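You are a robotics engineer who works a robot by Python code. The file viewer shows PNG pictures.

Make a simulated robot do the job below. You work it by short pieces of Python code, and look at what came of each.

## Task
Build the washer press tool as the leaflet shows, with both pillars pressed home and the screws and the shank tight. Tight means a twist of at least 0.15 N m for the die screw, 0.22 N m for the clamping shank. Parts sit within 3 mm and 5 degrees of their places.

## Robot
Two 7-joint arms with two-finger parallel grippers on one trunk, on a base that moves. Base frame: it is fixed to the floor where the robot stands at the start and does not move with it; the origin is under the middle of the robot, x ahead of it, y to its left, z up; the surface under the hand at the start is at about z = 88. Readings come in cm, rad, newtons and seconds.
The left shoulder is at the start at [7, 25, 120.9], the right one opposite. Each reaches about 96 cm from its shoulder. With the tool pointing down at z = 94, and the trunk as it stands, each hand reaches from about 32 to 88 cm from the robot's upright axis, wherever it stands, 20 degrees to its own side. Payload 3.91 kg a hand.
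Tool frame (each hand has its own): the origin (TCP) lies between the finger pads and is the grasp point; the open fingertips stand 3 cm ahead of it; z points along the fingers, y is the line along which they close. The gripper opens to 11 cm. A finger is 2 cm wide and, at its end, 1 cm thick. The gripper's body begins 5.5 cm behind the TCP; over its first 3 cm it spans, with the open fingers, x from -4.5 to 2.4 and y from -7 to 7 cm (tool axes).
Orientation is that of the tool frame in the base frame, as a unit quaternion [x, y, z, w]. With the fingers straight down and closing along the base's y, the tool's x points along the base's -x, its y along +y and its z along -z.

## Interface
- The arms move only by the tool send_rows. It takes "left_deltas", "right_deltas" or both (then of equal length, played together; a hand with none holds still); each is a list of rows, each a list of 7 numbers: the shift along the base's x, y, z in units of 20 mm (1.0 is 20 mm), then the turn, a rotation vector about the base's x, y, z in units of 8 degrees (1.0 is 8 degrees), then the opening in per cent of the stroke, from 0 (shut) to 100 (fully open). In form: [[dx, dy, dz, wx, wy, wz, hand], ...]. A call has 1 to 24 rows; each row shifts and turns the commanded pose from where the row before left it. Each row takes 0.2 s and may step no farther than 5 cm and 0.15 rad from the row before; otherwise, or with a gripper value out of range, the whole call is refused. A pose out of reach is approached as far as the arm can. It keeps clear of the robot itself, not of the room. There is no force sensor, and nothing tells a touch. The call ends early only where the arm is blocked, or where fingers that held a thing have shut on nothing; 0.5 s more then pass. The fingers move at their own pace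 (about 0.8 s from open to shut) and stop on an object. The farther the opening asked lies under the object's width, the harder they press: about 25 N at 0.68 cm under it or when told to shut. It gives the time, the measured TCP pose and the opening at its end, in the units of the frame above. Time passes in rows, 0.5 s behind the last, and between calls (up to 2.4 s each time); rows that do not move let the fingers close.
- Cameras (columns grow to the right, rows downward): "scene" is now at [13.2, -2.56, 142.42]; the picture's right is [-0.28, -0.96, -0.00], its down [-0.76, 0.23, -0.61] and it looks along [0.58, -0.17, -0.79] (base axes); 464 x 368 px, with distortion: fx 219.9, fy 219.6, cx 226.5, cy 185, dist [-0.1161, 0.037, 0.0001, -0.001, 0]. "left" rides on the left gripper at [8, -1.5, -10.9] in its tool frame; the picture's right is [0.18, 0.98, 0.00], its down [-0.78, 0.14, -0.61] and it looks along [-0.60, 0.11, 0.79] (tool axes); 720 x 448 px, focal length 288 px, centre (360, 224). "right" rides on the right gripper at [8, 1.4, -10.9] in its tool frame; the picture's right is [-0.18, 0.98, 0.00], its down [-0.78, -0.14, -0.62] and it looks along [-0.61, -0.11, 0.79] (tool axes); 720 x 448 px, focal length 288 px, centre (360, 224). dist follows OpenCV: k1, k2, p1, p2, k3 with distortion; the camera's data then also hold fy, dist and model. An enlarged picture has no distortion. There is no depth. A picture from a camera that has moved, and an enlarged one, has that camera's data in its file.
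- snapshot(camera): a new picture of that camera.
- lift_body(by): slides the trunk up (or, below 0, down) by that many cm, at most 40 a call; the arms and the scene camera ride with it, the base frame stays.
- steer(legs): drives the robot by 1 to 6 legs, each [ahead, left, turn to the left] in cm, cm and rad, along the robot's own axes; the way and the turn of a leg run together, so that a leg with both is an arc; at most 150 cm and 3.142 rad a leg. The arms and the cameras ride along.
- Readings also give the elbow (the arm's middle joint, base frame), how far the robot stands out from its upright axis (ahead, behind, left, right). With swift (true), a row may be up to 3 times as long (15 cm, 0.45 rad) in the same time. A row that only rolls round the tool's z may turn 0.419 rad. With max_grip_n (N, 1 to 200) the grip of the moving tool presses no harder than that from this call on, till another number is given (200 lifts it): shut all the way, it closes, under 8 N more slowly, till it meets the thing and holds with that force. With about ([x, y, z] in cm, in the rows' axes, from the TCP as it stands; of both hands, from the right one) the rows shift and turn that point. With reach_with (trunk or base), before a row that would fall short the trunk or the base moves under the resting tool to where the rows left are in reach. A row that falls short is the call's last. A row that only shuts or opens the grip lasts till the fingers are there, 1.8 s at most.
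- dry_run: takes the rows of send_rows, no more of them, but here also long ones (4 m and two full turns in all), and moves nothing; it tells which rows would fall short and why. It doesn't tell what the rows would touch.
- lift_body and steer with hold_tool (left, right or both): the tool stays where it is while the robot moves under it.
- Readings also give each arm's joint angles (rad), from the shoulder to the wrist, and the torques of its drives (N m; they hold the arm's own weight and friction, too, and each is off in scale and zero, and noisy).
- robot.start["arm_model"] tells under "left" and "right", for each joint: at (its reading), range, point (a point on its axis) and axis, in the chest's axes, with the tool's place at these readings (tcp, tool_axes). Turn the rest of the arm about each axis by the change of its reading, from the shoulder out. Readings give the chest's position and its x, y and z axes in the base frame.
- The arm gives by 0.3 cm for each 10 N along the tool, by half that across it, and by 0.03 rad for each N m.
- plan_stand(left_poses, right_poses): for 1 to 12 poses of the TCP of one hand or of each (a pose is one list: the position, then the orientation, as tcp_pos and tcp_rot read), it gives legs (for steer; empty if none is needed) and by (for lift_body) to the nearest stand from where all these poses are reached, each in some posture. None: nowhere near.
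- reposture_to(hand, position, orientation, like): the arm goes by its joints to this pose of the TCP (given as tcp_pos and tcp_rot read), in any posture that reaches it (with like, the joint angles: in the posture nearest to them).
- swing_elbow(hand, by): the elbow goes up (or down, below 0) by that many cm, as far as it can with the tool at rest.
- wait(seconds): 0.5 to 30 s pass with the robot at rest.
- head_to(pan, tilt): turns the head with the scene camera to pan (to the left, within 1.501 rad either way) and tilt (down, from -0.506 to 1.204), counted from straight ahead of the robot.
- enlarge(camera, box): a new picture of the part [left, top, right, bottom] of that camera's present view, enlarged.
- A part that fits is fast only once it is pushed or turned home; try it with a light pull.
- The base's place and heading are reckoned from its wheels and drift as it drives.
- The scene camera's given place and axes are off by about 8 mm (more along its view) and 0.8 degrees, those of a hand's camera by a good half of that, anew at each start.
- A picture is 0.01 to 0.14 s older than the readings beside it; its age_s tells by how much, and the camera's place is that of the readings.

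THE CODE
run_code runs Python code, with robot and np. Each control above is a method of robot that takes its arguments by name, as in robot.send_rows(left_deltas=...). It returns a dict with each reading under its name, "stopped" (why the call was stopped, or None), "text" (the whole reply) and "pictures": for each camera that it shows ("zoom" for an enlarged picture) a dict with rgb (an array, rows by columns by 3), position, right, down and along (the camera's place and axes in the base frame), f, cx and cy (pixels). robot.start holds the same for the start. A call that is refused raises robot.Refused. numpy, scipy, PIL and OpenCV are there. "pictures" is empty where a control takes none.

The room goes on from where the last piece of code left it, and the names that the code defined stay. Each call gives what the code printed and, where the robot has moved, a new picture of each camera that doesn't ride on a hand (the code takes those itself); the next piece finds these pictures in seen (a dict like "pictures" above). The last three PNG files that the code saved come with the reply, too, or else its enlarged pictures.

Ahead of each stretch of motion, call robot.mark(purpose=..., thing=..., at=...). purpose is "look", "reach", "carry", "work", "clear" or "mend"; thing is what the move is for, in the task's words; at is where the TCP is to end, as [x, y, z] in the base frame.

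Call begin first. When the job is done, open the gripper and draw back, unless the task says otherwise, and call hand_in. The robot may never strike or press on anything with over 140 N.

Request:
begin()

```text
The code runs in /workdir/runs/start0.
t: 0.0
left_tcp_pos: [50.06, -3.57, 121.74]
left_tcp_rot: [0.0, 1.0, 0.0, 0.0]
left_finger_gap: 10.99
left_joint angles: [1.92, 0.244, -1.461, 1.662, -1.215, 1.726, -1.677]
left_joint torques: [32.8, 2.16, 6.31, -1.39, -0.42, -0.36, -0.29]
left_elbow: [44.06, 32.92, 134.68]
right_tcp_pos: [34.29, -47.22, 121.39]
right_tcp_rot: [0.0, 1.0, -0.001, 0.0]
right_finger_gap: 11.0
right_joint angles: [0.695, 1.78, -0.194, 2.161, -1.136, 1.888, -2.574]
right_joint torques: [2.58, 14.7, 7.87, -2.13, 0.03, 0.2, -0.02]
right_elbow: [3.65, -64.46, 128.29]
trunk travel left (down, up): [-64.4, 29.6]
robot x, y, heading: [0.02, 0.0, 0.001]
stands out: [54.5, 29.0, 38.9, 72.4]
chest position: [0.36, -0.25, 120.81]
chest axes: [[1.0, 0.0, -0.0029], [0.0, 1.0, 0.0018], [0.0029, -0.0018, 1.0]]
head pan, tilt: [-0.288, 0.913]
at 0 s; pictures: scene
```

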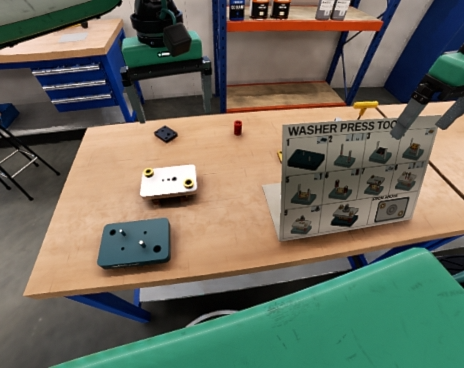

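```python
from PIL import Image
import cv2
def save(p,name):
    Image.fromarray(p['rgb']).save(name)
print(robot.start.keys())
print(robot.start['arm_model'])
r=robot.enlarge(camera='scene',box=[275,110,445,245]); print(r['text']); save(r['pictures']['zoom'],'a.png')
r=robot.enlarge(camera='scene',box=[80,105,270,280]); save(r['pictures']['zoom'],'b.png')
print(r['pictures']['zoom']['rgb'].shape)
```

```text
dict_keys(['stopped', 'text', 't', 'left_tcp_pos', 'left_tcp_rot', 'left_finger_gap', 'left_joint angles', 'left_joint torques', 'left_elbow', 'right_tcp_pos', 'right_tcp_rot', 'right_finger_gap', 'right_joint angles', 'right_joint torques', 'right_elbow', 'trunk travel left (down, up)', 'robot x, y, heading', 'stands out', 'chest position', 'chest axes', 'head pan, tilt', 'pictures', 'arm_model'])
{'left': {'at': [1.91899, 0.24487, -1.46032, 1.6619, -1.21423, 1.72543, -1.67779], 'range': [[-1.15192, 2.96706], [-0.40143, 2.56563], [-2.56563, 2.56563], [0.03491, 2.51327], [-2.86234, 2.86234], [-2.00713, 2.00713], [-3.00197, 3.00197]], 'point': [[6.65, 17.65, 0.02], [6.65, 25.21, 0.01], [17.58, 28.13, 4.01], [43.47, 33.0, 13.71], [46.55, 21.68, 16.27], [49.19, -3.02, 20.22], [49.21, -3.04, 14.72]], 'axis': [[0.0, -1.0, 0.0018], [-0.3439, 0.0017, 0.939], [-0.911, -0.243, -0.3333], [0.3669, -0.1086, -0.9239], [-0.1046, 0.982, -0.157], [0.9943, 0.1066, 0.0046], [-0.0049, 0.0025, 1.0]], 'slides': [False, False, False, False, False, False, False], 'tcp': [49.28, -3.07, 1.22], 'tool_axes': [[-1.0, 0.0002, -0.0049], [0.0002, 1.0, -0.0025], [0.0049, -0.0025, -1.0]]}, 'right': {'at': [0.69464, 1.78006, -0.19321, 2.16089, -1.13621, 1.88775, -2.57384], 'range': [[-1.15192, 2.96706], [-0.40143, 2.56563], [-2.56563, 2.56563], [0.03491, 2.51327], [-2.86234, 2.86234], [-2.00713, 2.00713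], [-3.00197, 3.00197]], 'point': [[6.65, -17.23, 0.08], [6.65, -24.79, 0.1], [5.05, -36.52, 2.03], [3.06, -63.98, 7.51], [13.27, -59.59, 12.04], [33.39, -46.71, 19.96], [33.42, -46.73, 14.46]], 'axis': [[0.0, -1.0, 0.0018], [-0.7665, -0.0011, -0.6423], [-0.1334, -0.9779, 0.161], [-0.4694, 0.2054, 0.8587], [0.7995, 0.5118, 0.3146], [-0.5376, 0.8432, -0.0054], [0.0055, -0.0028, -1.0]], 'slides': [False, False, False, False, False, False, False], 'tcp': [33.49, -46.77, 0.96], 'tool_axes': [[-1.0, 0.0001, -0.0055], [0.0001, 1.0, -0.0028], [0.0055, -0.0028, -1.0]]}}
2.42 times; it has an f, cx and cy of its own
(374, 464, 3)
at 0 s; pictures: a.png, b.png
```

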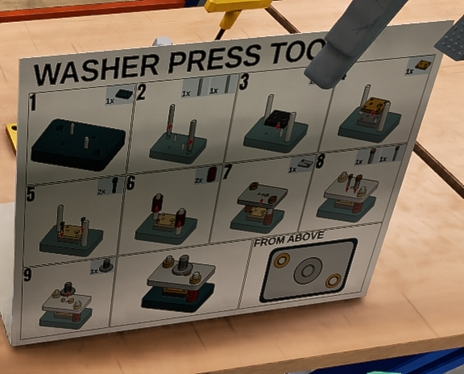

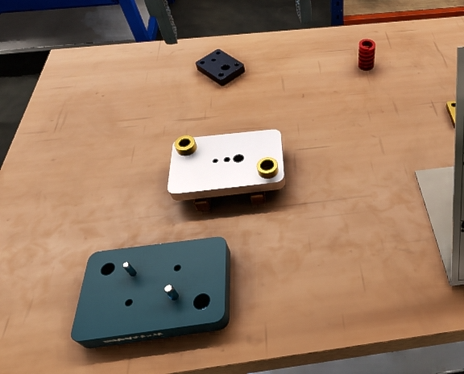

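```python
def zoom(cam,box,name=None,scale=2):
    r=robot.enlarge(camera=cam,box=box); p=r['pictures']['zoom']
    if name:
        im=Image.fromarray(p['rgb']); im=im.resize((int(im.width*scale),int(im.height*scale)),Image.LANCZOS); im.save(name)
    return p
zoom('scene',[280,130,360,185],'a.png')
zoom('scene',[355,125,435,185],'b.png')
zoom('scene',[280,165,360,220],'c.png')
```

```text
at 0 s; pictures: a.png, b.png, c.png
```

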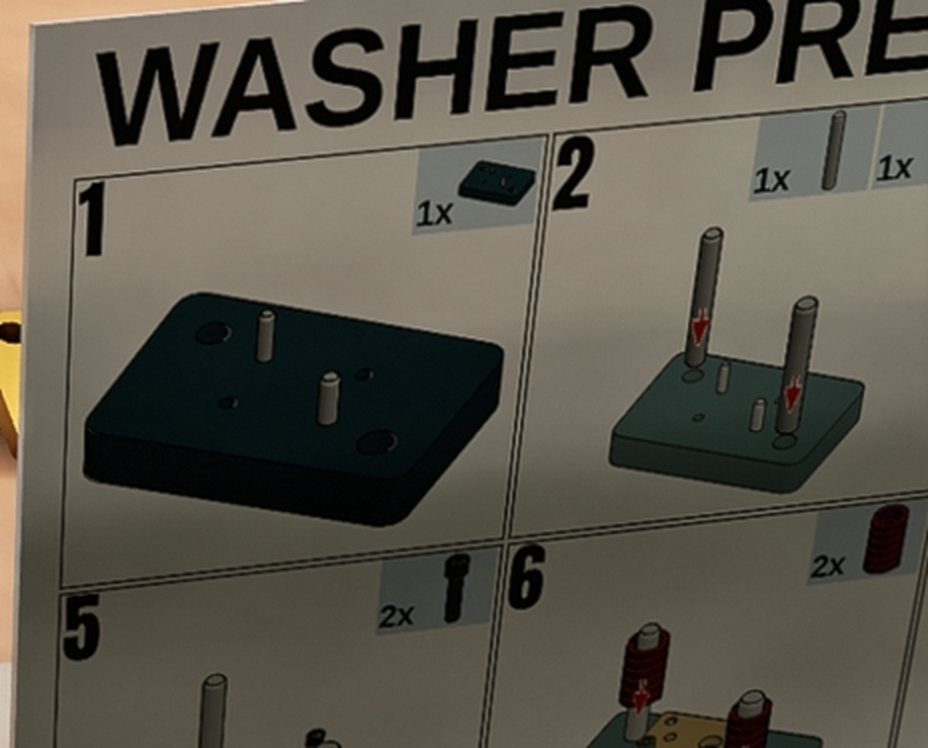

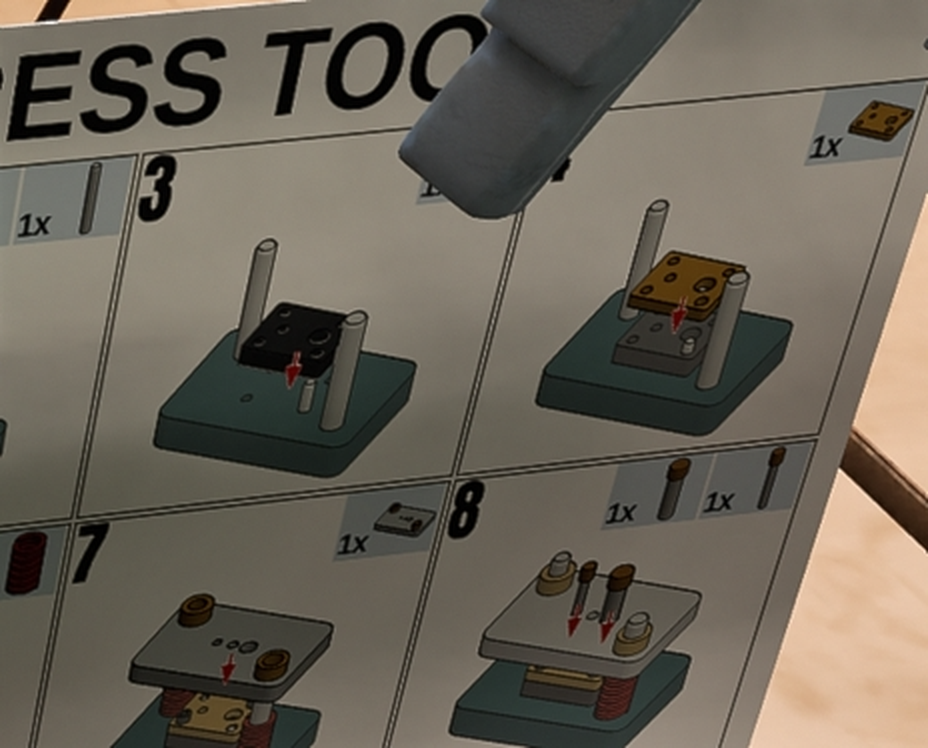

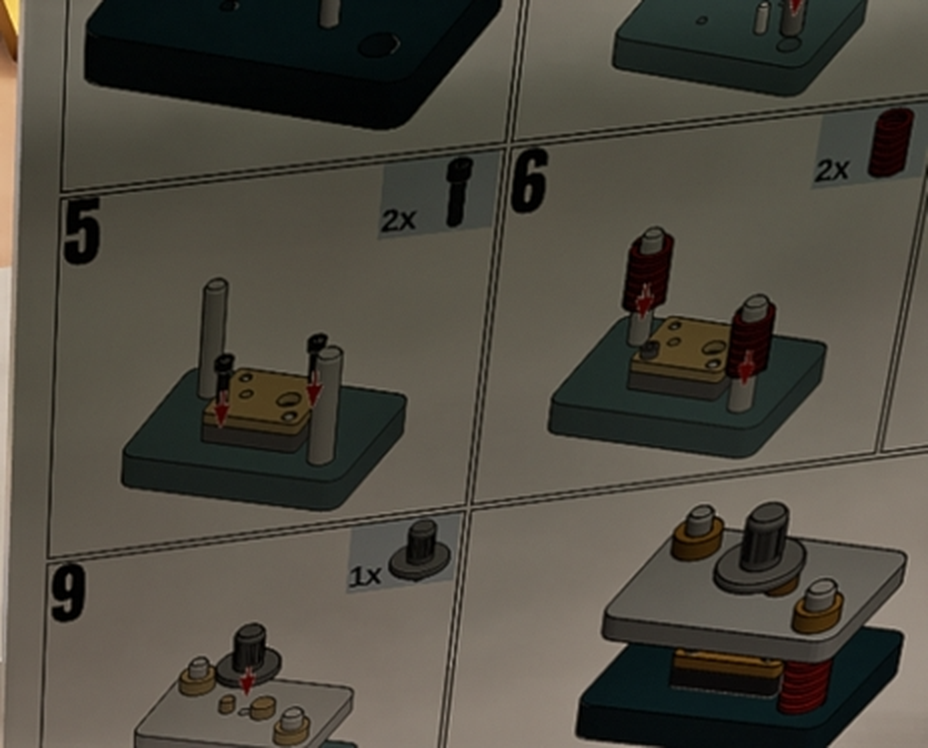

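```python
zoom('scene',[355,160,430,205],'a.png')
zoom('scene',[280,195,365,245],'b.png')
zoom('scene',[360,188,420,235],'c.png')
```

```text
at 0 s; pictures: a.png, b.png, c.png
```

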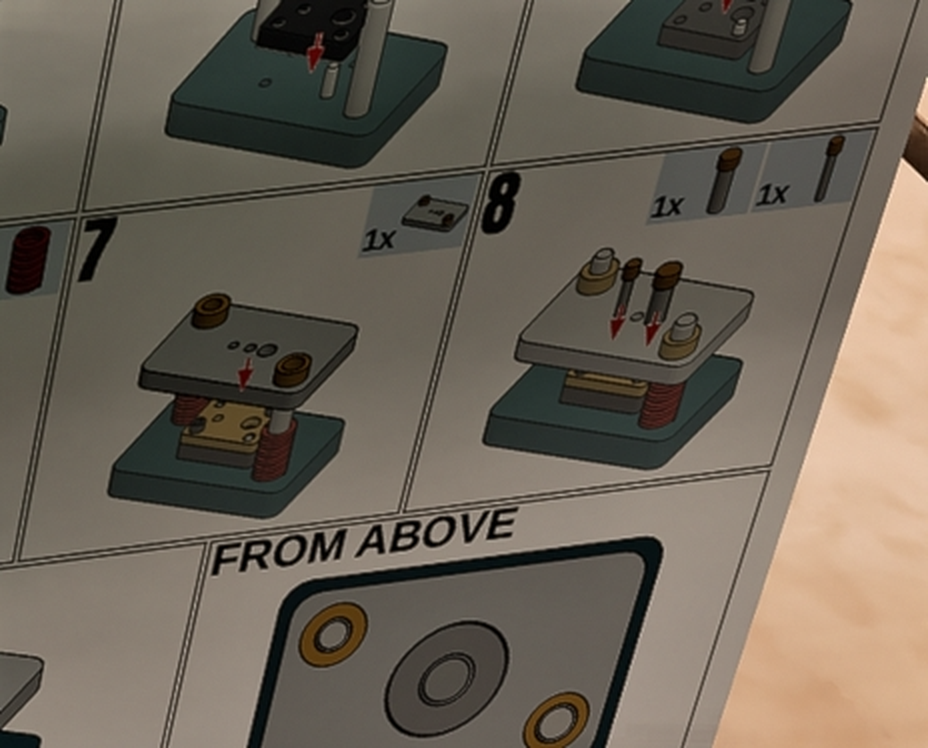

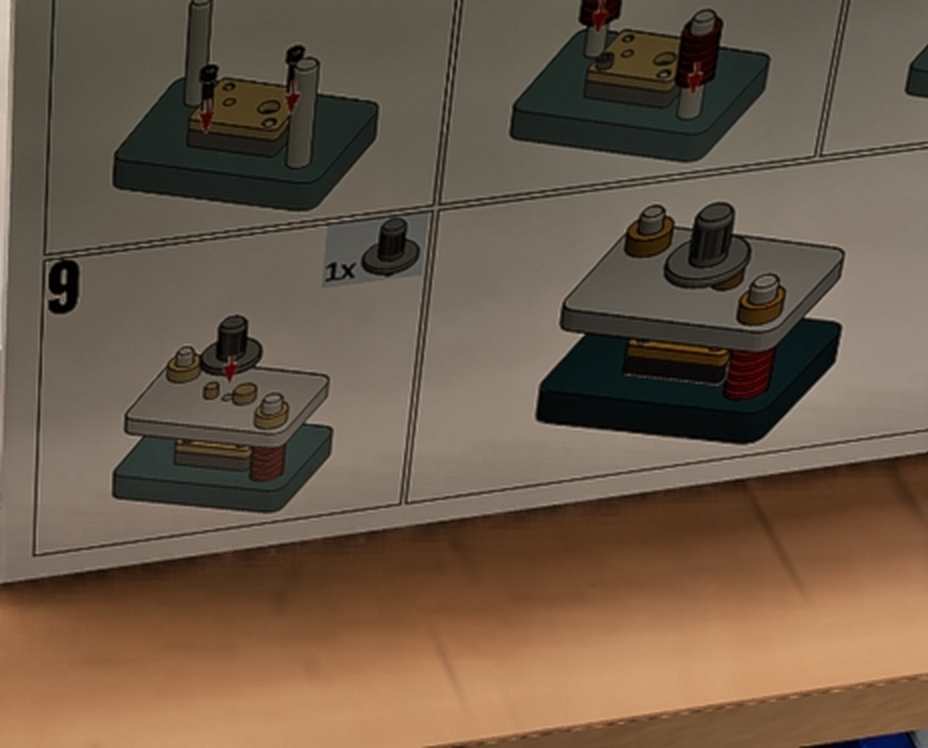

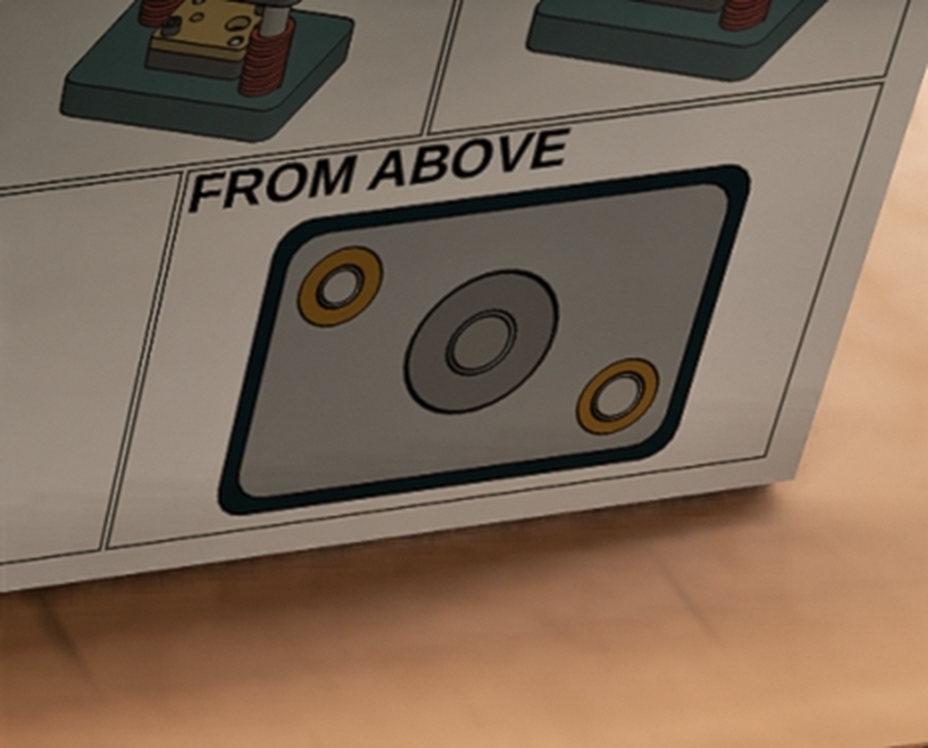

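```python
L=robot.snapshot(camera='left'); save(L['pictures']['left'],'a.png'); print(L['text'])
R=robot.snapshot(camera='right'); save(R['pictures']['right'],'b.png')
print({k:v for k,v in L['pictures']['left'].items() if k!='rgb'})
print({k:v for k,v in robot.start['pictures']['scene'].items() if k!='rgb'})
```

```text
taken
{'position': array([ 41.97,  -4.9 , 132.57]), 'right': array([-0.1771,  0.9842,  0.002 ]), 'down': array([0.7757, 0.1383, 0.6158]), 'along': array([ 0.6057,  0.1106, -0.7879]), 'f': 288.5, 'cx': 360.0, 'cy': 224.0, 'age_s': 0.047}
{'position': array([ 13.2 ,  -2.56, 142.42]), 'right': array([-2.840e-01, -9.588e-01, -9.000e-04]), 'down': array([-0.7603,  0.2258, -0.6091]), 'along': array([ 0.5842, -0.1723, -0.7931]), 'f': 219.9, 'cx': 226.5, 'cy': 185.0, 'fy': 219.6, 'dist': array([-1.161e-01,  3.700e-02,  1.000e-04, -1.000e-03,  0.000e+00]), 'model': 'radial', 'age_s': 0.021}
at 0 s; pictures: a.png, b.png
```

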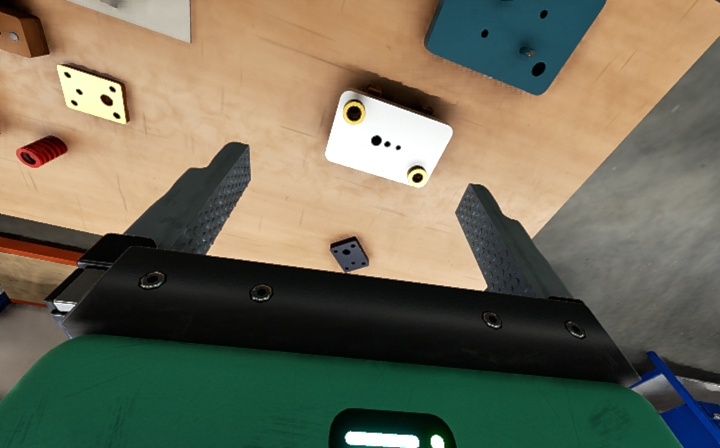

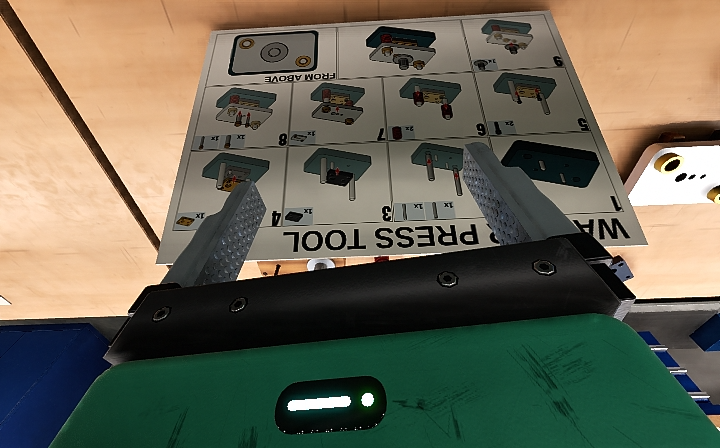

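```python
def zoom(cam,box,name=None,scale=1.5,rot=False,gamma=1.0):
    r=robot.enlarge(camera=cam,box=[int(b) for b in box]); p=r['pictures']['zoom']
    if name:
        a=p['rgb']
        if gamma!=1: a=(255*(a/255.)**gamma).astype(np.uint8)
        im=Image.fromarray(a); im=im.resize((int(im.width*scale),int(im.height*scale)),Image.LANCZOS)
        if rot: im=im.rotate(180)
        im.save(name)
    return p
zoom('right',[270,130,500,235],'a.png',rot=True,gamma=0.7)
zoom('right',[390,60,590,150],'b.png',rot=True,gamma=0.7)
zoom('right',[190,70,400,160],'c.png',rot=True,gamma=0.7)
```

```text
at 0 s; pictures: a.png, b.png, c.png
```

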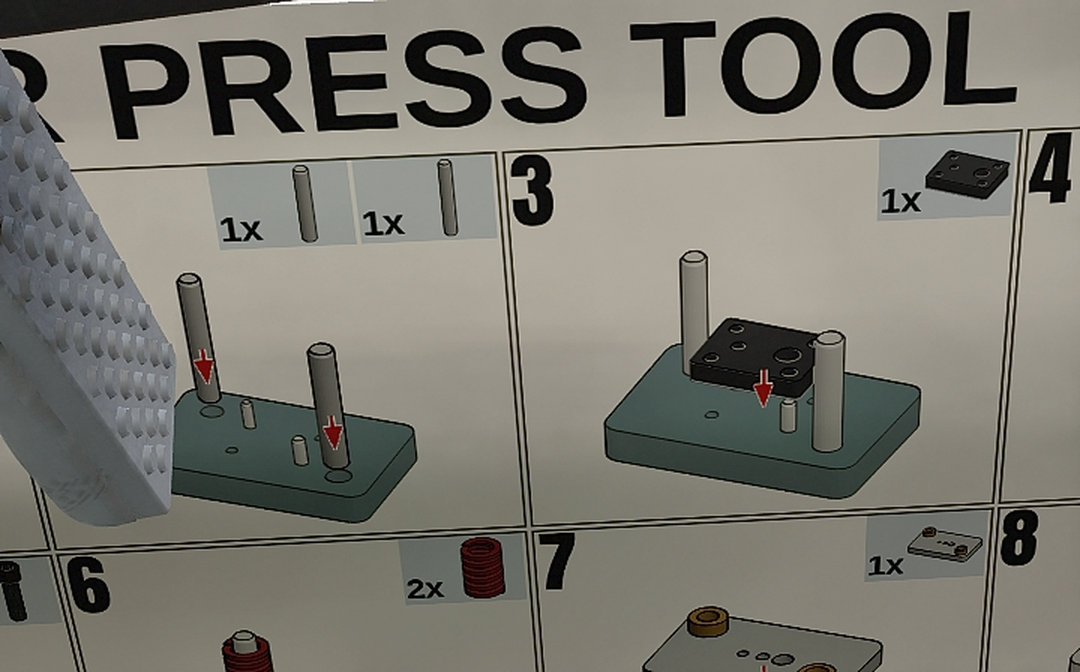

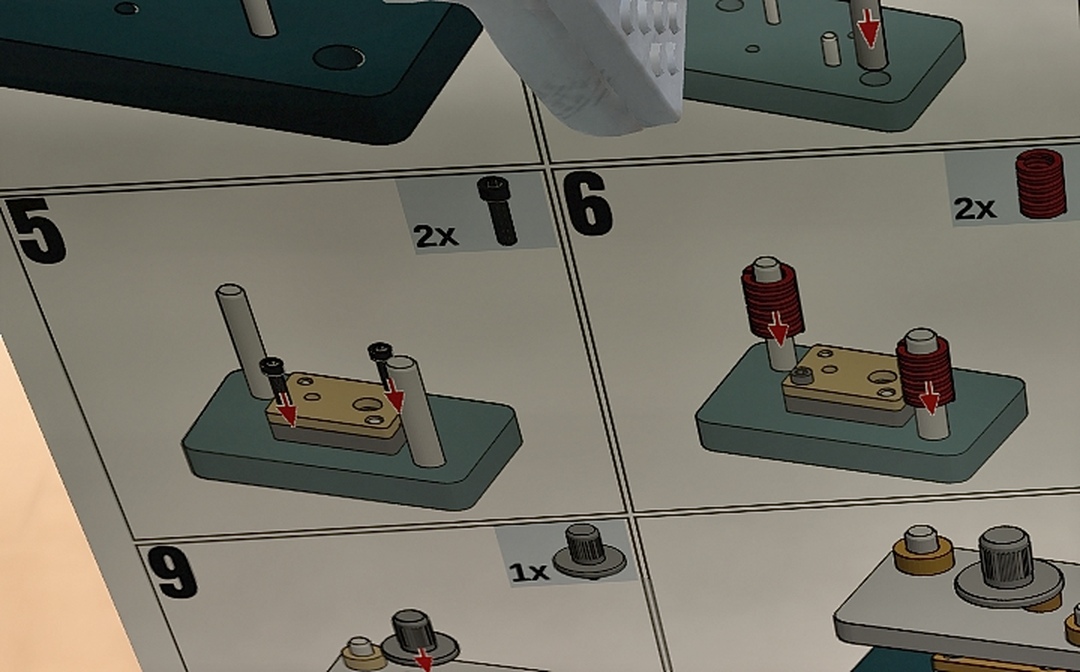

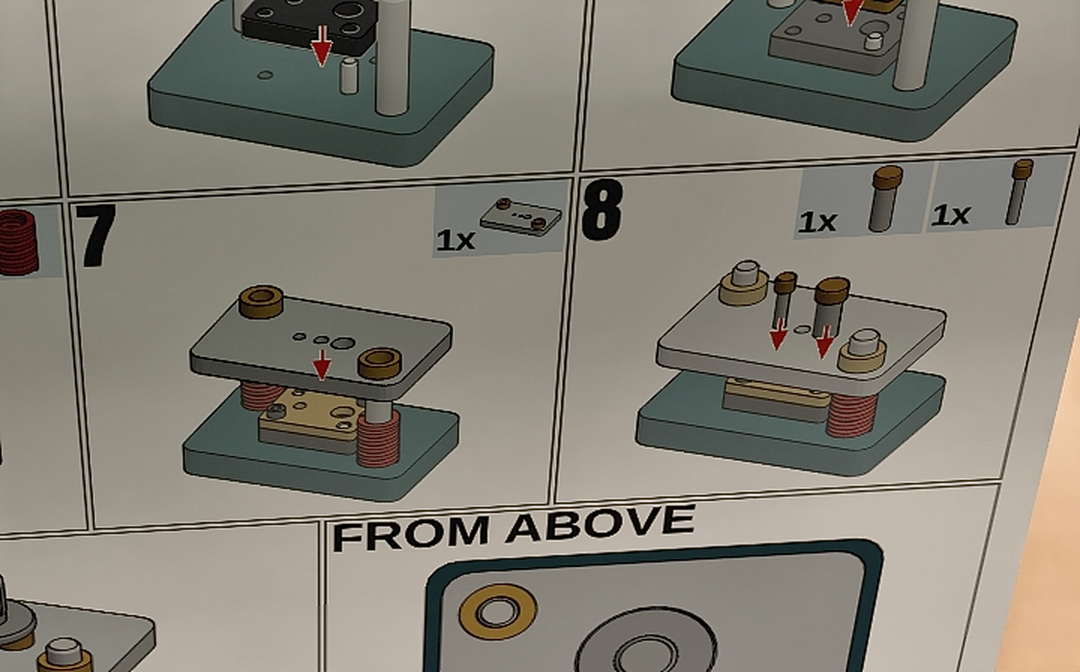

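```python
zoom('left',[0,0,240,180],'a.png',rot=True)
zoom('left',[300,0,620,200],'b.png',rot=True)
zoom('scene',[300,85,400,135],'c.png',scale=2)
```

```text
at 0 s; pictures: a.png, b.png, c.png
```

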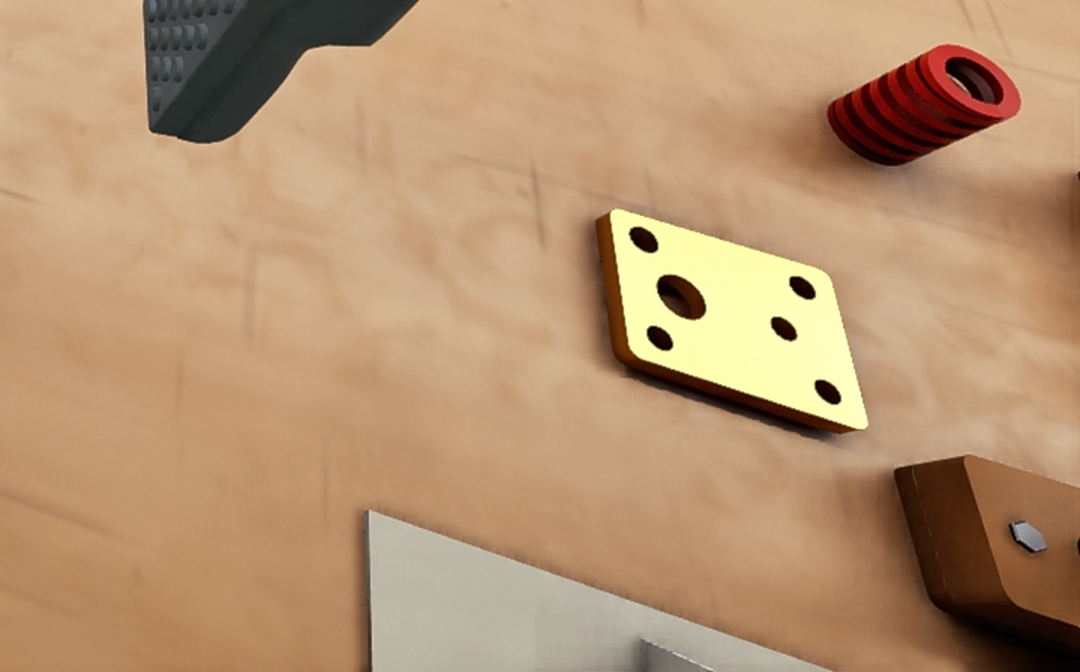

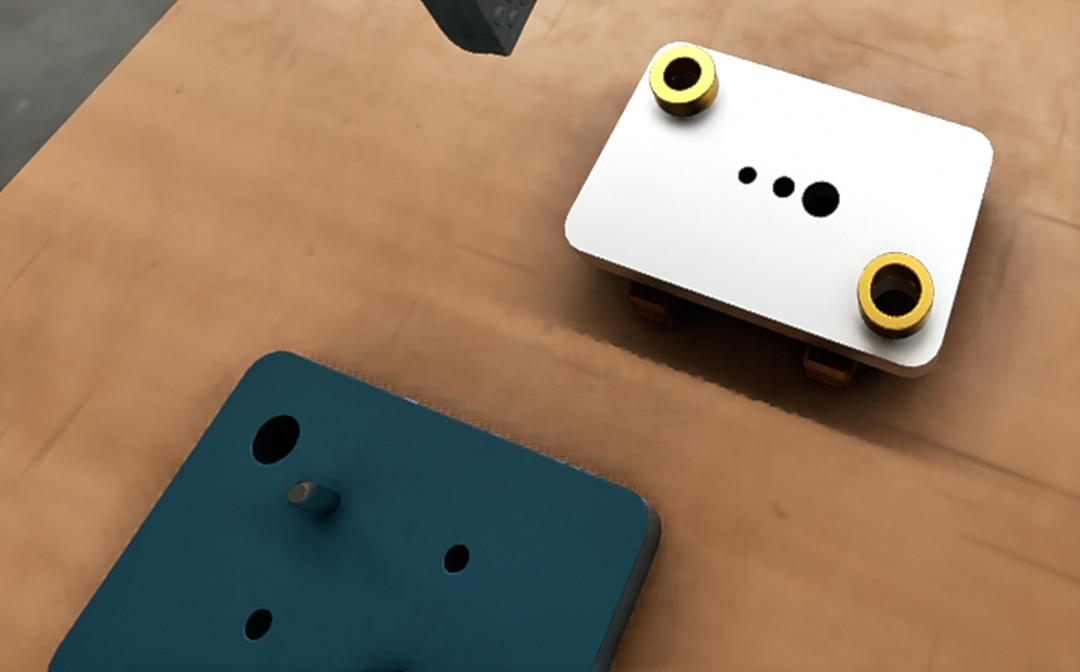

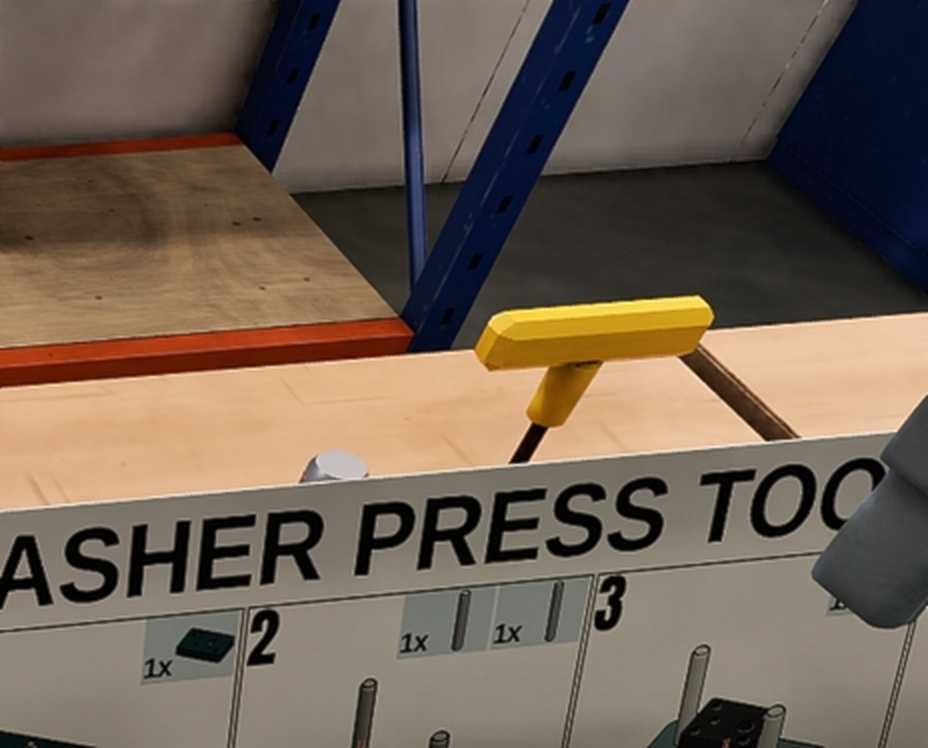

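```python
from scipy.spatial.transform import Rotation as Rot
np.set_printoptions(precision=3,suppress=True,linewidth=150)
def ray(p,u,v):
    if 'dist' in p and p['dist'] is not None:
        K=np.array([[p['f'],0,p['cx']],[0,p.get('fy',p['f']),p['cy']],[0,0,1.]])
        x,y=cv2.undistortPoints(np.array([[[u,v]]],float),K,np.array(p['dist'],float))[0,0]
    else:
        x=(u-p['cx'])/p['f']; y=(v-p['cy'])/p.get('fy',p['f'])
    d=np.array(p['right'])*x+np.array(p['down'])*y+np.array(p['along'])
    return np.array(p['position'],float),d/np.linalg.norm(d)
def onz(p,u,v,z):
    o,d=ray(p,u,v); return o+d*(z-o[2])/d[2]
def proj(p,X):
    X=np.atleast_2d(X)-np.array(p['position'])
    c=np.stack([X@p['right'],X@p['down'],X@p['along']],1)
    x=c[:,0]/c[:,2]; y=c[:,1]/c[:,2]
    if 'dist' in p and p['dist'] is not None:
        k1,k2,p1,p2,k3=p['dist']; r2=x*x+y*y; f=1+k1*r2+k2*r2**2+k3*r2**3
        x,y=x*f+2*p1*x*y+p2*(r2+2*x*x), y*f+p1*(r2+2*y*y)+2*p2*x*y
    return np.stack([p['cx']+p['f']*x,p['cy']+p.get('fy',p['f'])*y],1).squeeze()
def tri(rays):
    A=np.zeros((3,3));b=np.zeros(3)
    for o,d in rays:
        M=np.eye(3)-np.outer(d,d);A+=M;b+=M@o
    X=np.linalg.solve(A,b)
    return X,[float(np.linalg.norm(np.cross(X-o,d))) for o,d in rays]
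S0=robot.start['pictures']['scene']; L0=L['pictures']['left']; R0=R['pictures']['right']
for n,uv in dict(tbl_nl=(23,296),tbl_fl=(87,127),tbl_nr=(460,240),tbl_fr=(400,104),base=(135,245),top=(168,181),die=(166,134),spring=(238,134),leaf_bl=(280,240),leaf_br=(411,218)).items():
    print(n,onz(S0,*uv,88))
print('leaf top L',tri([ray(S0,282,123),ray(R0,648,245)]))
print('leaf top R',tri([ray(S0,440,115),ray(R0,157,263)]))
print('leaf bot L',tri([ray(S0,280,240),ray(R0,550,11)]))
print('leaf bot R',tri([ray(S0,411,218),ray(R0,212,31)]))
print('bush',tri([ray(S0,149,172.5),ray(L0,418,178)]),tri([ray(S0,188.5,182),ray(L0,354.5,112)]))
print('yellow',onz(L0,93,95,89),'spring',onz(L0,56,146,88),'block',onz(L0,30,30,88))
```

```text
tbl_nl [34.927 41.917 88.   ]
tbl_fl [99.185 32.729 88.   ]
tbl_nr [ 15.549 -72.341  88.   ]
tbl_fr [  76.936 -109.47    88.   ]
base [40.989 14.427 88.   ]
top [60.143  3.046 88.   ]
die [83.816  0.959 88.   ]
spring [ 75.671 -25.611  88.   ]
leaf_bl [ 31.617 -22.749  88.   ]
leaf_br [ 25.603 -63.826  88.   ]
leaf top L (array([ 46.68 , -24.713, 114.139]), [0.07241829664150239, 0.07241829664151021])
leaf top R (array([ 41.889, -68.447, 112.691]), [0.4949806633175956, 0.4949806633176026])
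leaf bot L (array([ 31.636, -22.805,  87.86 ]), [0.027159363181928565, 0.027159363181932527])
leaf bot R (array([ 26.016, -65.824,  86.222]), [0.008128582053381916, 0.008128582053386974])
bush (array([62.812,  8.311, 91.037]), [0.21576428692441818, 0.21576428692442387]) (array([53.918, -3.282, 92.776]), [0.14012639798737594, 0.14012639798737772])
yellow [ 59.264 -40.166  89.   ] spring [ 69.117 -49.813  88.   ] block [ 52.579 -45.913  88.   ]
at 0 s; pictures: none, as the robot has not moved
```

```python
zoom('scene',[60,260,320,368],'a.png',scale=2,gamma=0.6)
q=[0,1,0,0]
print(robot.plan_stand(right_poses=[[41,14,94]+q,[52,-55,95]+q,[69,-50,93]+q,[76,-26,93]+q,[84,1,92]+q])['text'])
r=robot.dry_run(right_deltas=[[9,-4,3,0,0,0,100],[0,0,-15,0,0,0,100]]); print(r)
```

```text
legs: [[7.5, 0.0, 0.0], [0.0, 0.0, 0.524]]
by: 0.0
{'stopped': None, 'text': 'every row is in reach', 'every row is in reach': '', 'pictures': {}}
at 0 s; pictures: scene, a.png
```

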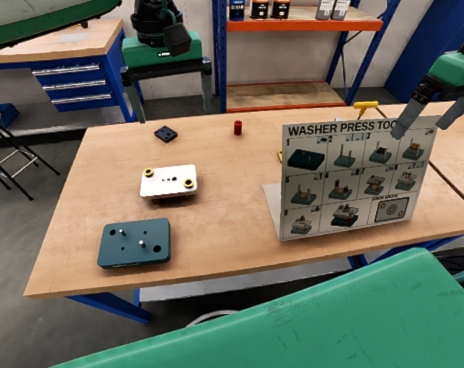

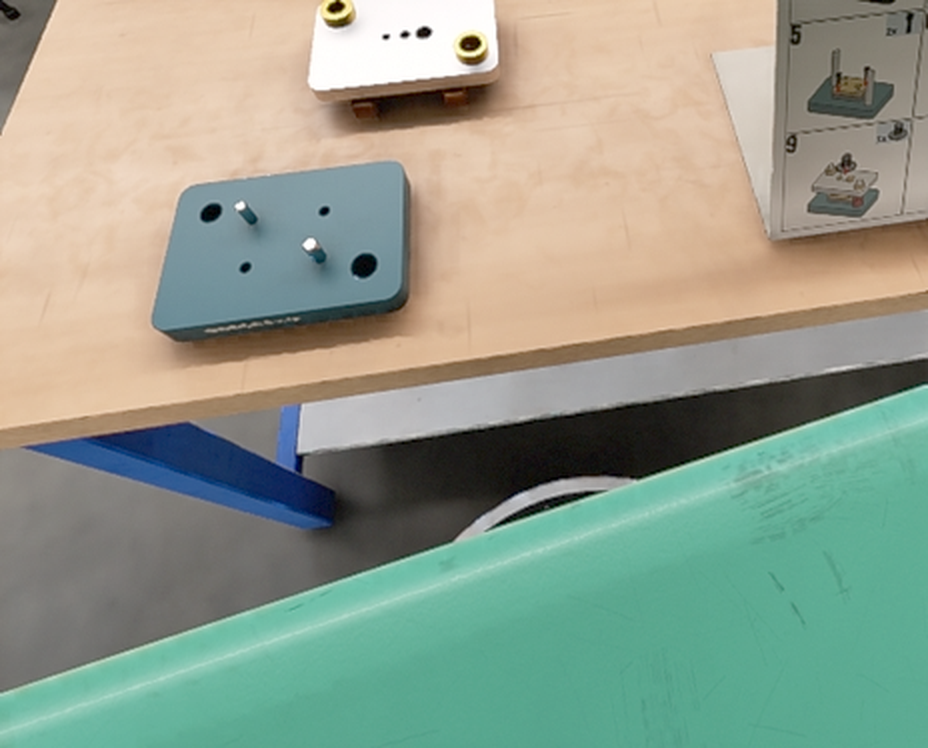

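```python
for z in (15,25,35):
    print(z,'base front',onz(S0,200,316,z),onz(S0,222,310,z),'shelf',onz(S0,140,302,z),onz(S0,220,293,z),onz(S0,310,278,z))
print('leg foot',onz(S0,150,320,0))
AM=robot.start['arm_model']
def fk_chest(h,q):
    m=AM[h]; R=np.eye(3); t=np.zeros(3); pts=[]; axs=[]
    for i in range(7):
        p=np.array(m['point'][i]); a=np.array(m['axis'][i]); a=a/np.linalg.norm(a)
        pts.append(R@p+t); axs.append(R@a)
        Ri=Rot.from_rotvec(a*(q[i]-m['at'][i])).as_matrix()
        t=t+R@(p-Ri@p); R=R@Ri
    return R@np.array(m['tcp'])+t, R@np.array(m['tool_axes']).T, np.array(pts), np.array(axs)
def fk(h,q,cp,ca):
    C=np.array(ca).T; cp=np.array(cp)
    p,R,pts,axs=fk_chest(h,q)
    return C@p+cp, C@R, pts@C.T+cp, axs@C.T
st=robot.start
for h in ('left','right'):
    p,R,pts,axs=fk(h,st[h+'_joint angles'],st['chest position'],st['chest axes']); print(p,R,pts,sep='\n')
    print(np.linalg.norm(pts[3]-pts[1]),np.linalg.norm(pts[5]-pts[3]))
```

```text
15 base front [29.206  7.016 15.   ] [28.818 -4.66  15.   ] shelf [44.29  36.675 15.   ] [37.32  -5.948 15.   ] [ 29.76  -56.751  15.   ]
25 base front [27.95   6.264 25.   ] [27.593 -4.495 25.   ] shelf [41.85  33.596 25.   ] [35.427 -5.682 25.   ] [ 28.461 -52.499  25.   ]
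35 base front [26.694  5.513 35.   ] [26.367 -4.33  35.   ] shelf [39.41  30.517 35.   ] [33.534 -5.416 35.   ] [ 27.161 -48.246  35.   ]
leg foot [36.604 36.467  0.   ]
[ 49.636  -3.336 121.89 ]
[[-1.    -0.     0.004]
 [-0.     1.     0.001]
 [-0.004  0.001 -1.   ]]
[[  7.01   17.4   120.842]
 [  7.01   24.96  120.846]
 [ 17.95   27.863 124.832]
 [ 43.863  32.691 134.492]
 [ 46.94   21.362 137.014]
 [ 49.572  -3.351 140.891]
 [ 49.584  -3.352 135.391]]
40.05118357839338 37.04788813444634
[ 33.843 -47.021 121.573]
[[-1.    -0.     0.002]
 [-0.     1.    -0.001]
 [-0.002 -0.001 -1.   ]]
[[  7.01  -17.48  120.84 ]
 [  7.01  -25.04  120.846]
 [  5.416 -36.774 122.759]
 [  3.441 -64.244 128.192]
 [ 13.666 -59.863 132.696]
 [ 33.813 -46.998 140.573]
 [ 33.823 -47.007 135.073]]
40.04568089300784 37.05629961043243
at 0 s; pictures: none, as the robot has not moved
```

```python
ST=dict(robot.start)
def upd(r):
    for k,v in r.items():
        if k not in('pictures',): ST[k]=v
    if r.get('stopped'): print('STOPPED:',r['stopped'])
    return r
PIC={}
PIC['S0']=S0;PIC['L0']=L0;PIC['R0']=R0
def snap(cam,key=None,name=None,rot=False,scale=1.5):
    p=robot.snapshot(camera=cam)['pictures'][cam]
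    if key: PIC[key]=p
    if name:
        im=Image.fromarray(p['rgb']); im=im.resize((int(im.width*scale),int(im.height*scale)),Image.LANCZOS)
        if rot: im=im.rotate(180)
        im.save(name)
    return p
# keep sharp views from the start pose for calibration
PIC['L0_top']=zoom('left',[315,80,475,195]);PIC['L0_base']=zoom('left',[420,0,600,105]);PIC['L0_yel']=zoom('left',[10,55,170,170])
robot.mark(purpose='reach',thing='pillar, over the leaflet',at=[34.3,-47.2,145.4])
r=upd(robot.lift_body(by=24)); print(r['text'])
snap('left','L1','a.png',scale=1);snap('right','R1','b.png',scale=1)
```

```text
t: 3.5
left_tcp_pos: [50.07, -3.53, 145.72]
left_tcp_rot: [0.0, 1.0, 0.0, -0.001]
left_finger_gap: 10.99
left_joint angles: [1.916, 0.244, -1.459, 1.662, -1.215, 1.728, -1.677]
left_joint torques: [33.85, 1.68, 6.7, -1.28, -0.31, -0.27, -0.26]
left_elbow: [43.93, 32.65, 158.2]
right_tcp_pos: [34.16, -47.28, 145.52]
right_tcp_rot: [0.0, 1.0, 0.0, -0.001]
right_finger_gap: 11.0
right_joint angles: [0.695, 1.782, -0.195, 2.161, -1.134, 1.887, -2.574]
right_joint torques: [2.99, 14.47, 7.99, -2.44, 0.1, 0.27, -0.04]
right_elbow: [3.38, -64.28, 152.77]
trunk travel left (down, up): [-88.4, 5.6]
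robot x, y, heading: [0.02, 0.0, 0.001]
stands out: [54.6, 29.0, 38.9, 72.4]
chest position: [0.45, -0.25, 144.9]
chest axes: [[1.0, 0.0, -0.0031], [0.0, 1.0, 0.0018], [0.0031, -0.0018, 1.0]]
head pan, tilt: [-0.288, 0.913]
at 3 s; pictures: scene, a.png, b.png
```

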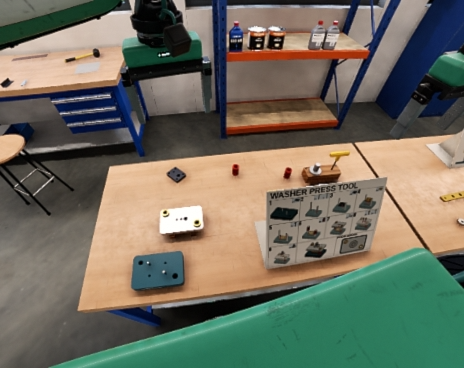

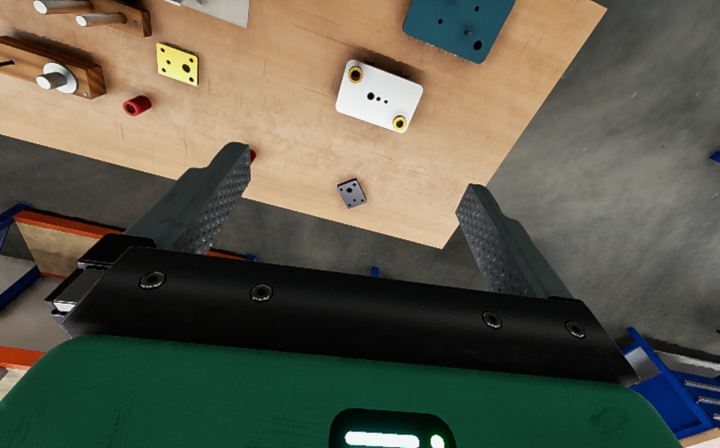

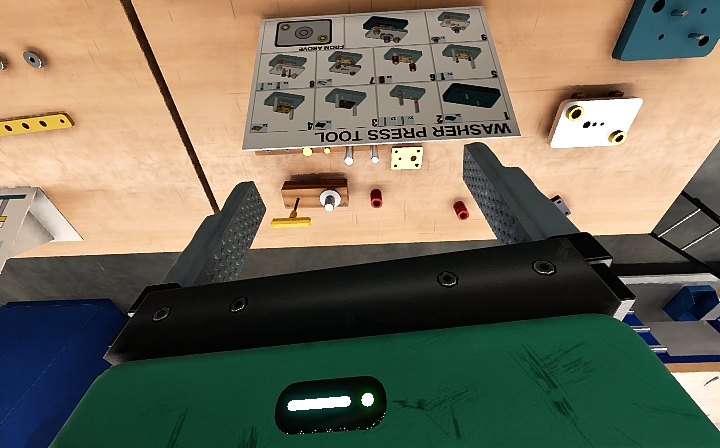

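```python
PIC['S1']=seen['scene']
PIC['R1_rack']=zoom('right',[245,125,435,240],'a.png')
PIC['L1_rack']=zoom('left',[0,0,210,125],'b.png')
PIC['S1_rack']=zoom('scene',[275,140,360,195],'c.png',scale=2)
PIC['R1_top']=zoom('right',[540,85,660,160]);PIC['R1_base']=zoom('right',[600,0,720,75])
PIC['L1_top']=zoom('left',[320,55,440,135]);PIC['L1_base']=zoom('left',[398,0,520,75]);PIC['L1_die']=zoom('left',[292,155,412,230])
```

```text
at 3 s; pictures: a.png, b.png, c.png
```

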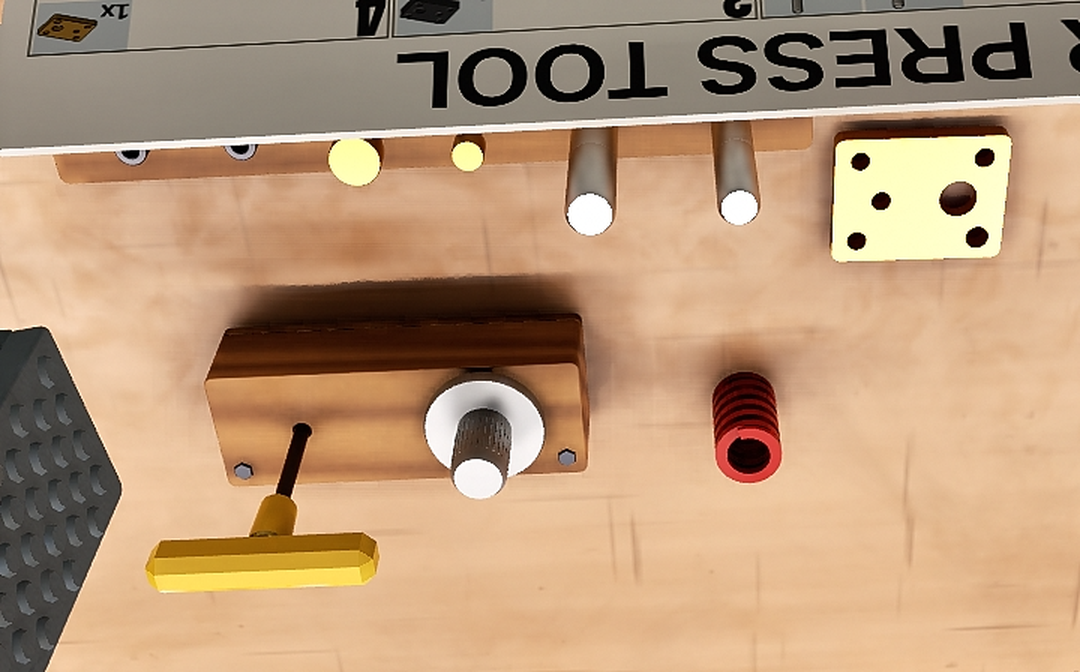

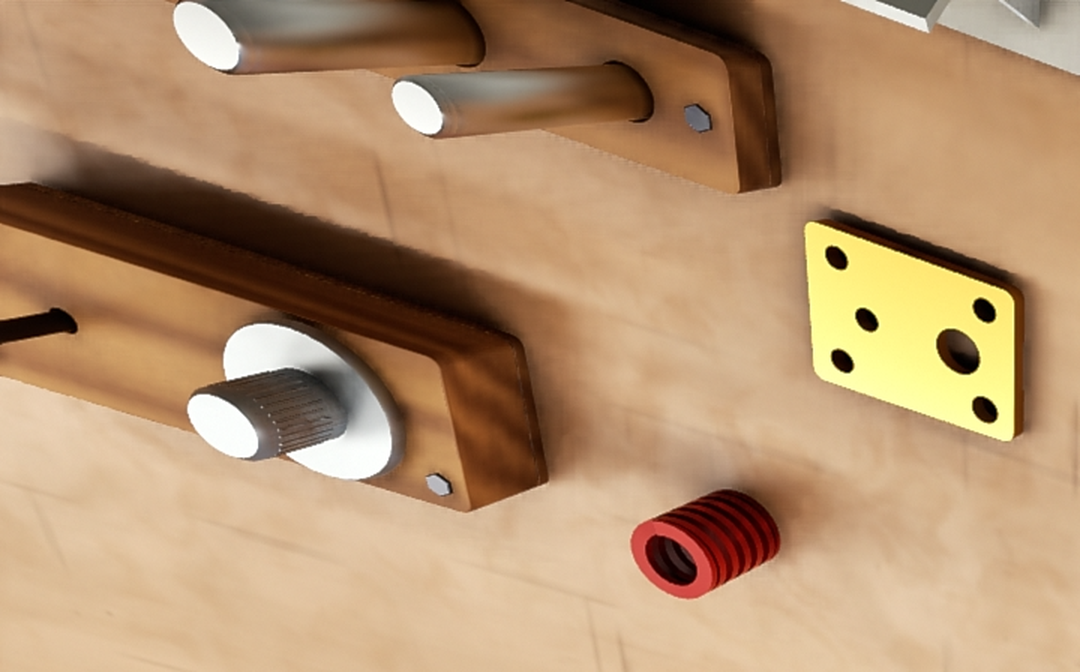

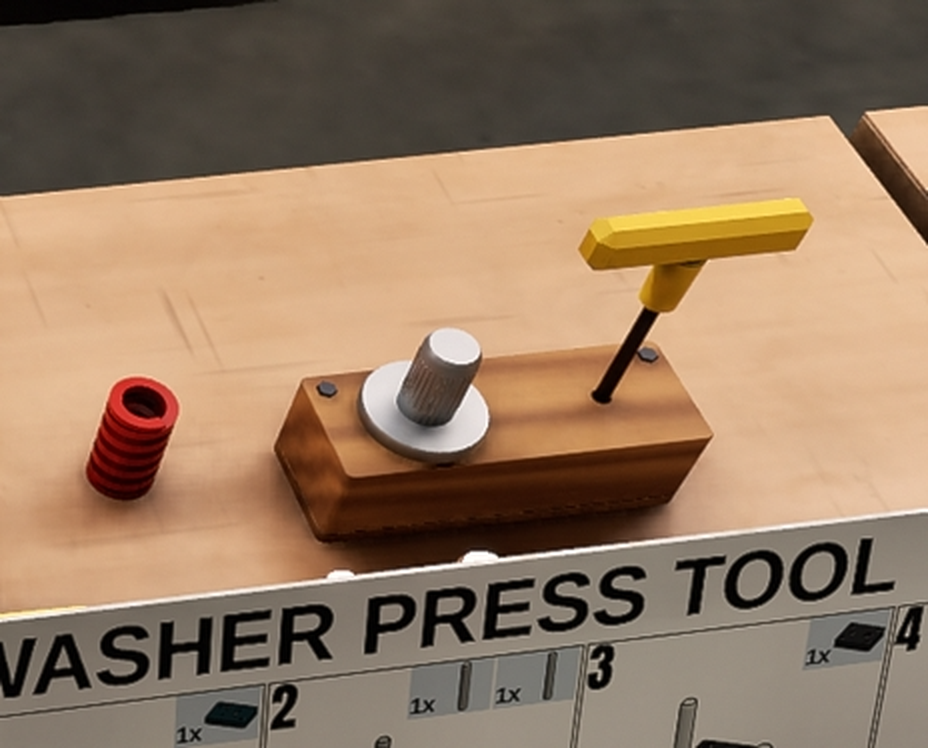

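```python
def rr(k,u,v,s=1.5): return ray(PIC[k],u/s,v/s)
for n,(a,b) in dict(pil_thin=((739,207),(417,107)),pil_thick=((589,214),(207,35)),shank=((479,478),(222,426)),keyhole=((302,429),(63,321)),spring=((749,454),(672,557)),yel_big=((958,198),(958,351)),yel_small=((881,201),(867,320)),y1=((860,161),(836,257)),y2=((985,157),(984,310)),y3=((977,237),(985,409)),y4=((856,241),(842,360)),bolt=((567,457),(438,485)),flange=((485,430),(308,402)),rackc=((812,146),(736,192))).items():
    print(n,tri([rr('R1_rack',*a),rr('L1_rack',*b)]))
for n,uv,z in [('punch_s',(467,156),96),('punch_l',(353,161),96),('screw1',(240,147),92.5),('screw2',(131,152),92.5),('rack_end',(63,182),91)]:
    print(n,onz(PIC['R1_rack'],uv[0]/1.5,uv[1]/1.5,z))
print('key',tri([rr('R1_rack',262,572),rr('S1_rack',700,218,2)]))
print('leaf top L',tri([ray(PIC['R1'],520.5,136),ray(R0,648,245),ray(S0,282,123)]))
print('leaf top R',tri([ray(PIC['R1'],242.5,149),ray(R0,157,263)]))
```

```text
pil_thin (array([ 52.531, -47.406, 101.112]), [0.14086494621553447, 0.14086494621554616])
pil_thick (array([ 51.75 , -52.787, 101.198]), [0.18089115186770577, 0.18089115186768248])
shank (array([ 64.507, -60.36 ,  98.098]), [0.06727055159957726, 0.06727055159955463])
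keyhole (array([ 63.332, -68.677,  93.661]), [0.10857526632661921, 0.1085752663266018])
spring (array([ 68.411, -48.999,  93.549]), [0.0596711482327677, 0.059671148232783106])
yel_big (array([ 59.569, -38.25 ,  89.246]), [0.05442181437534801, 0.054421814375345864])
yel_small (array([ 59.058, -41.59 ,  89.308]), [0.07424417716455935, 0.07424417716455266])
y1 (array([ 57.003, -42.301,  89.321]), [0.09728116662781554, 0.09728116662781781])
y2 (array([ 57.865, -36.973,  89.232]), [0.056983859709172115, 0.05698385970916001])
y3 (array([ 61.603, -37.542,  89.258]), [0.04836306968619592, 0.04836306968615975])
y4 (array([ 60.737, -42.871,  89.374]), [0.08544165686898518, 0.08544165686897515])
bolt (array([ 67.065, -57.239,  93.6  ]), [0.04826840499645252, 0.048268404996463864])
flange (array([ 64.504, -60.41 ,  94.258]), [0.09711333585119736, 0.0971133358512055])
rackc (array([ 55.025, -44.305,  91.383]), [0.11114087526311575, 0.11114087526309557])
punch_s [ 51.113 -57.692  96.   ]
punch_l [ 50.522 -62.111  96.   ]
screw1 [ 50.512 -67.436  92.5  ]
screw2 [ 49.922 -71.911  92.5  ]
rack_end [ 51.24 -75.87  91.  ]
key (array([ 64.887, -69.73 , 101.356]), [0.5078081818689366, 0.5078081818689215])
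leaf top L (array([ 46.679, -24.841, 114.062]), [0.2249771291500067, 0.18684010169280849, 0.09179024529005506])
leaf top R (array([ 40.977, -66.645, 114.507]), [0.051355716986099094, 0.051355716986126045])
at 3 s; pictures: none, as the robot has not moved
```

```python
def show(k,name,scale=1.5,gamma=1.0,rot=False):
    a=(PIC[k] if isinstance(k,str) else k)['rgb']
    if gamma!=1: a=(255*(a/255.)**gamma).astype(np.uint8)
    im=Image.fromarray(a); im=im.resize((int(im.width*scale),int(im.height*scale)),Image.LANCZOS)
    if rot: im=im.rotate(180)
    im.save(name)
show('L0_top','a.png');show('R1_top','b.png');show('L1_base','c.png',gamma=0.7)
```

```text
at 3 s; pictures: a.png, b.png, c.png
```

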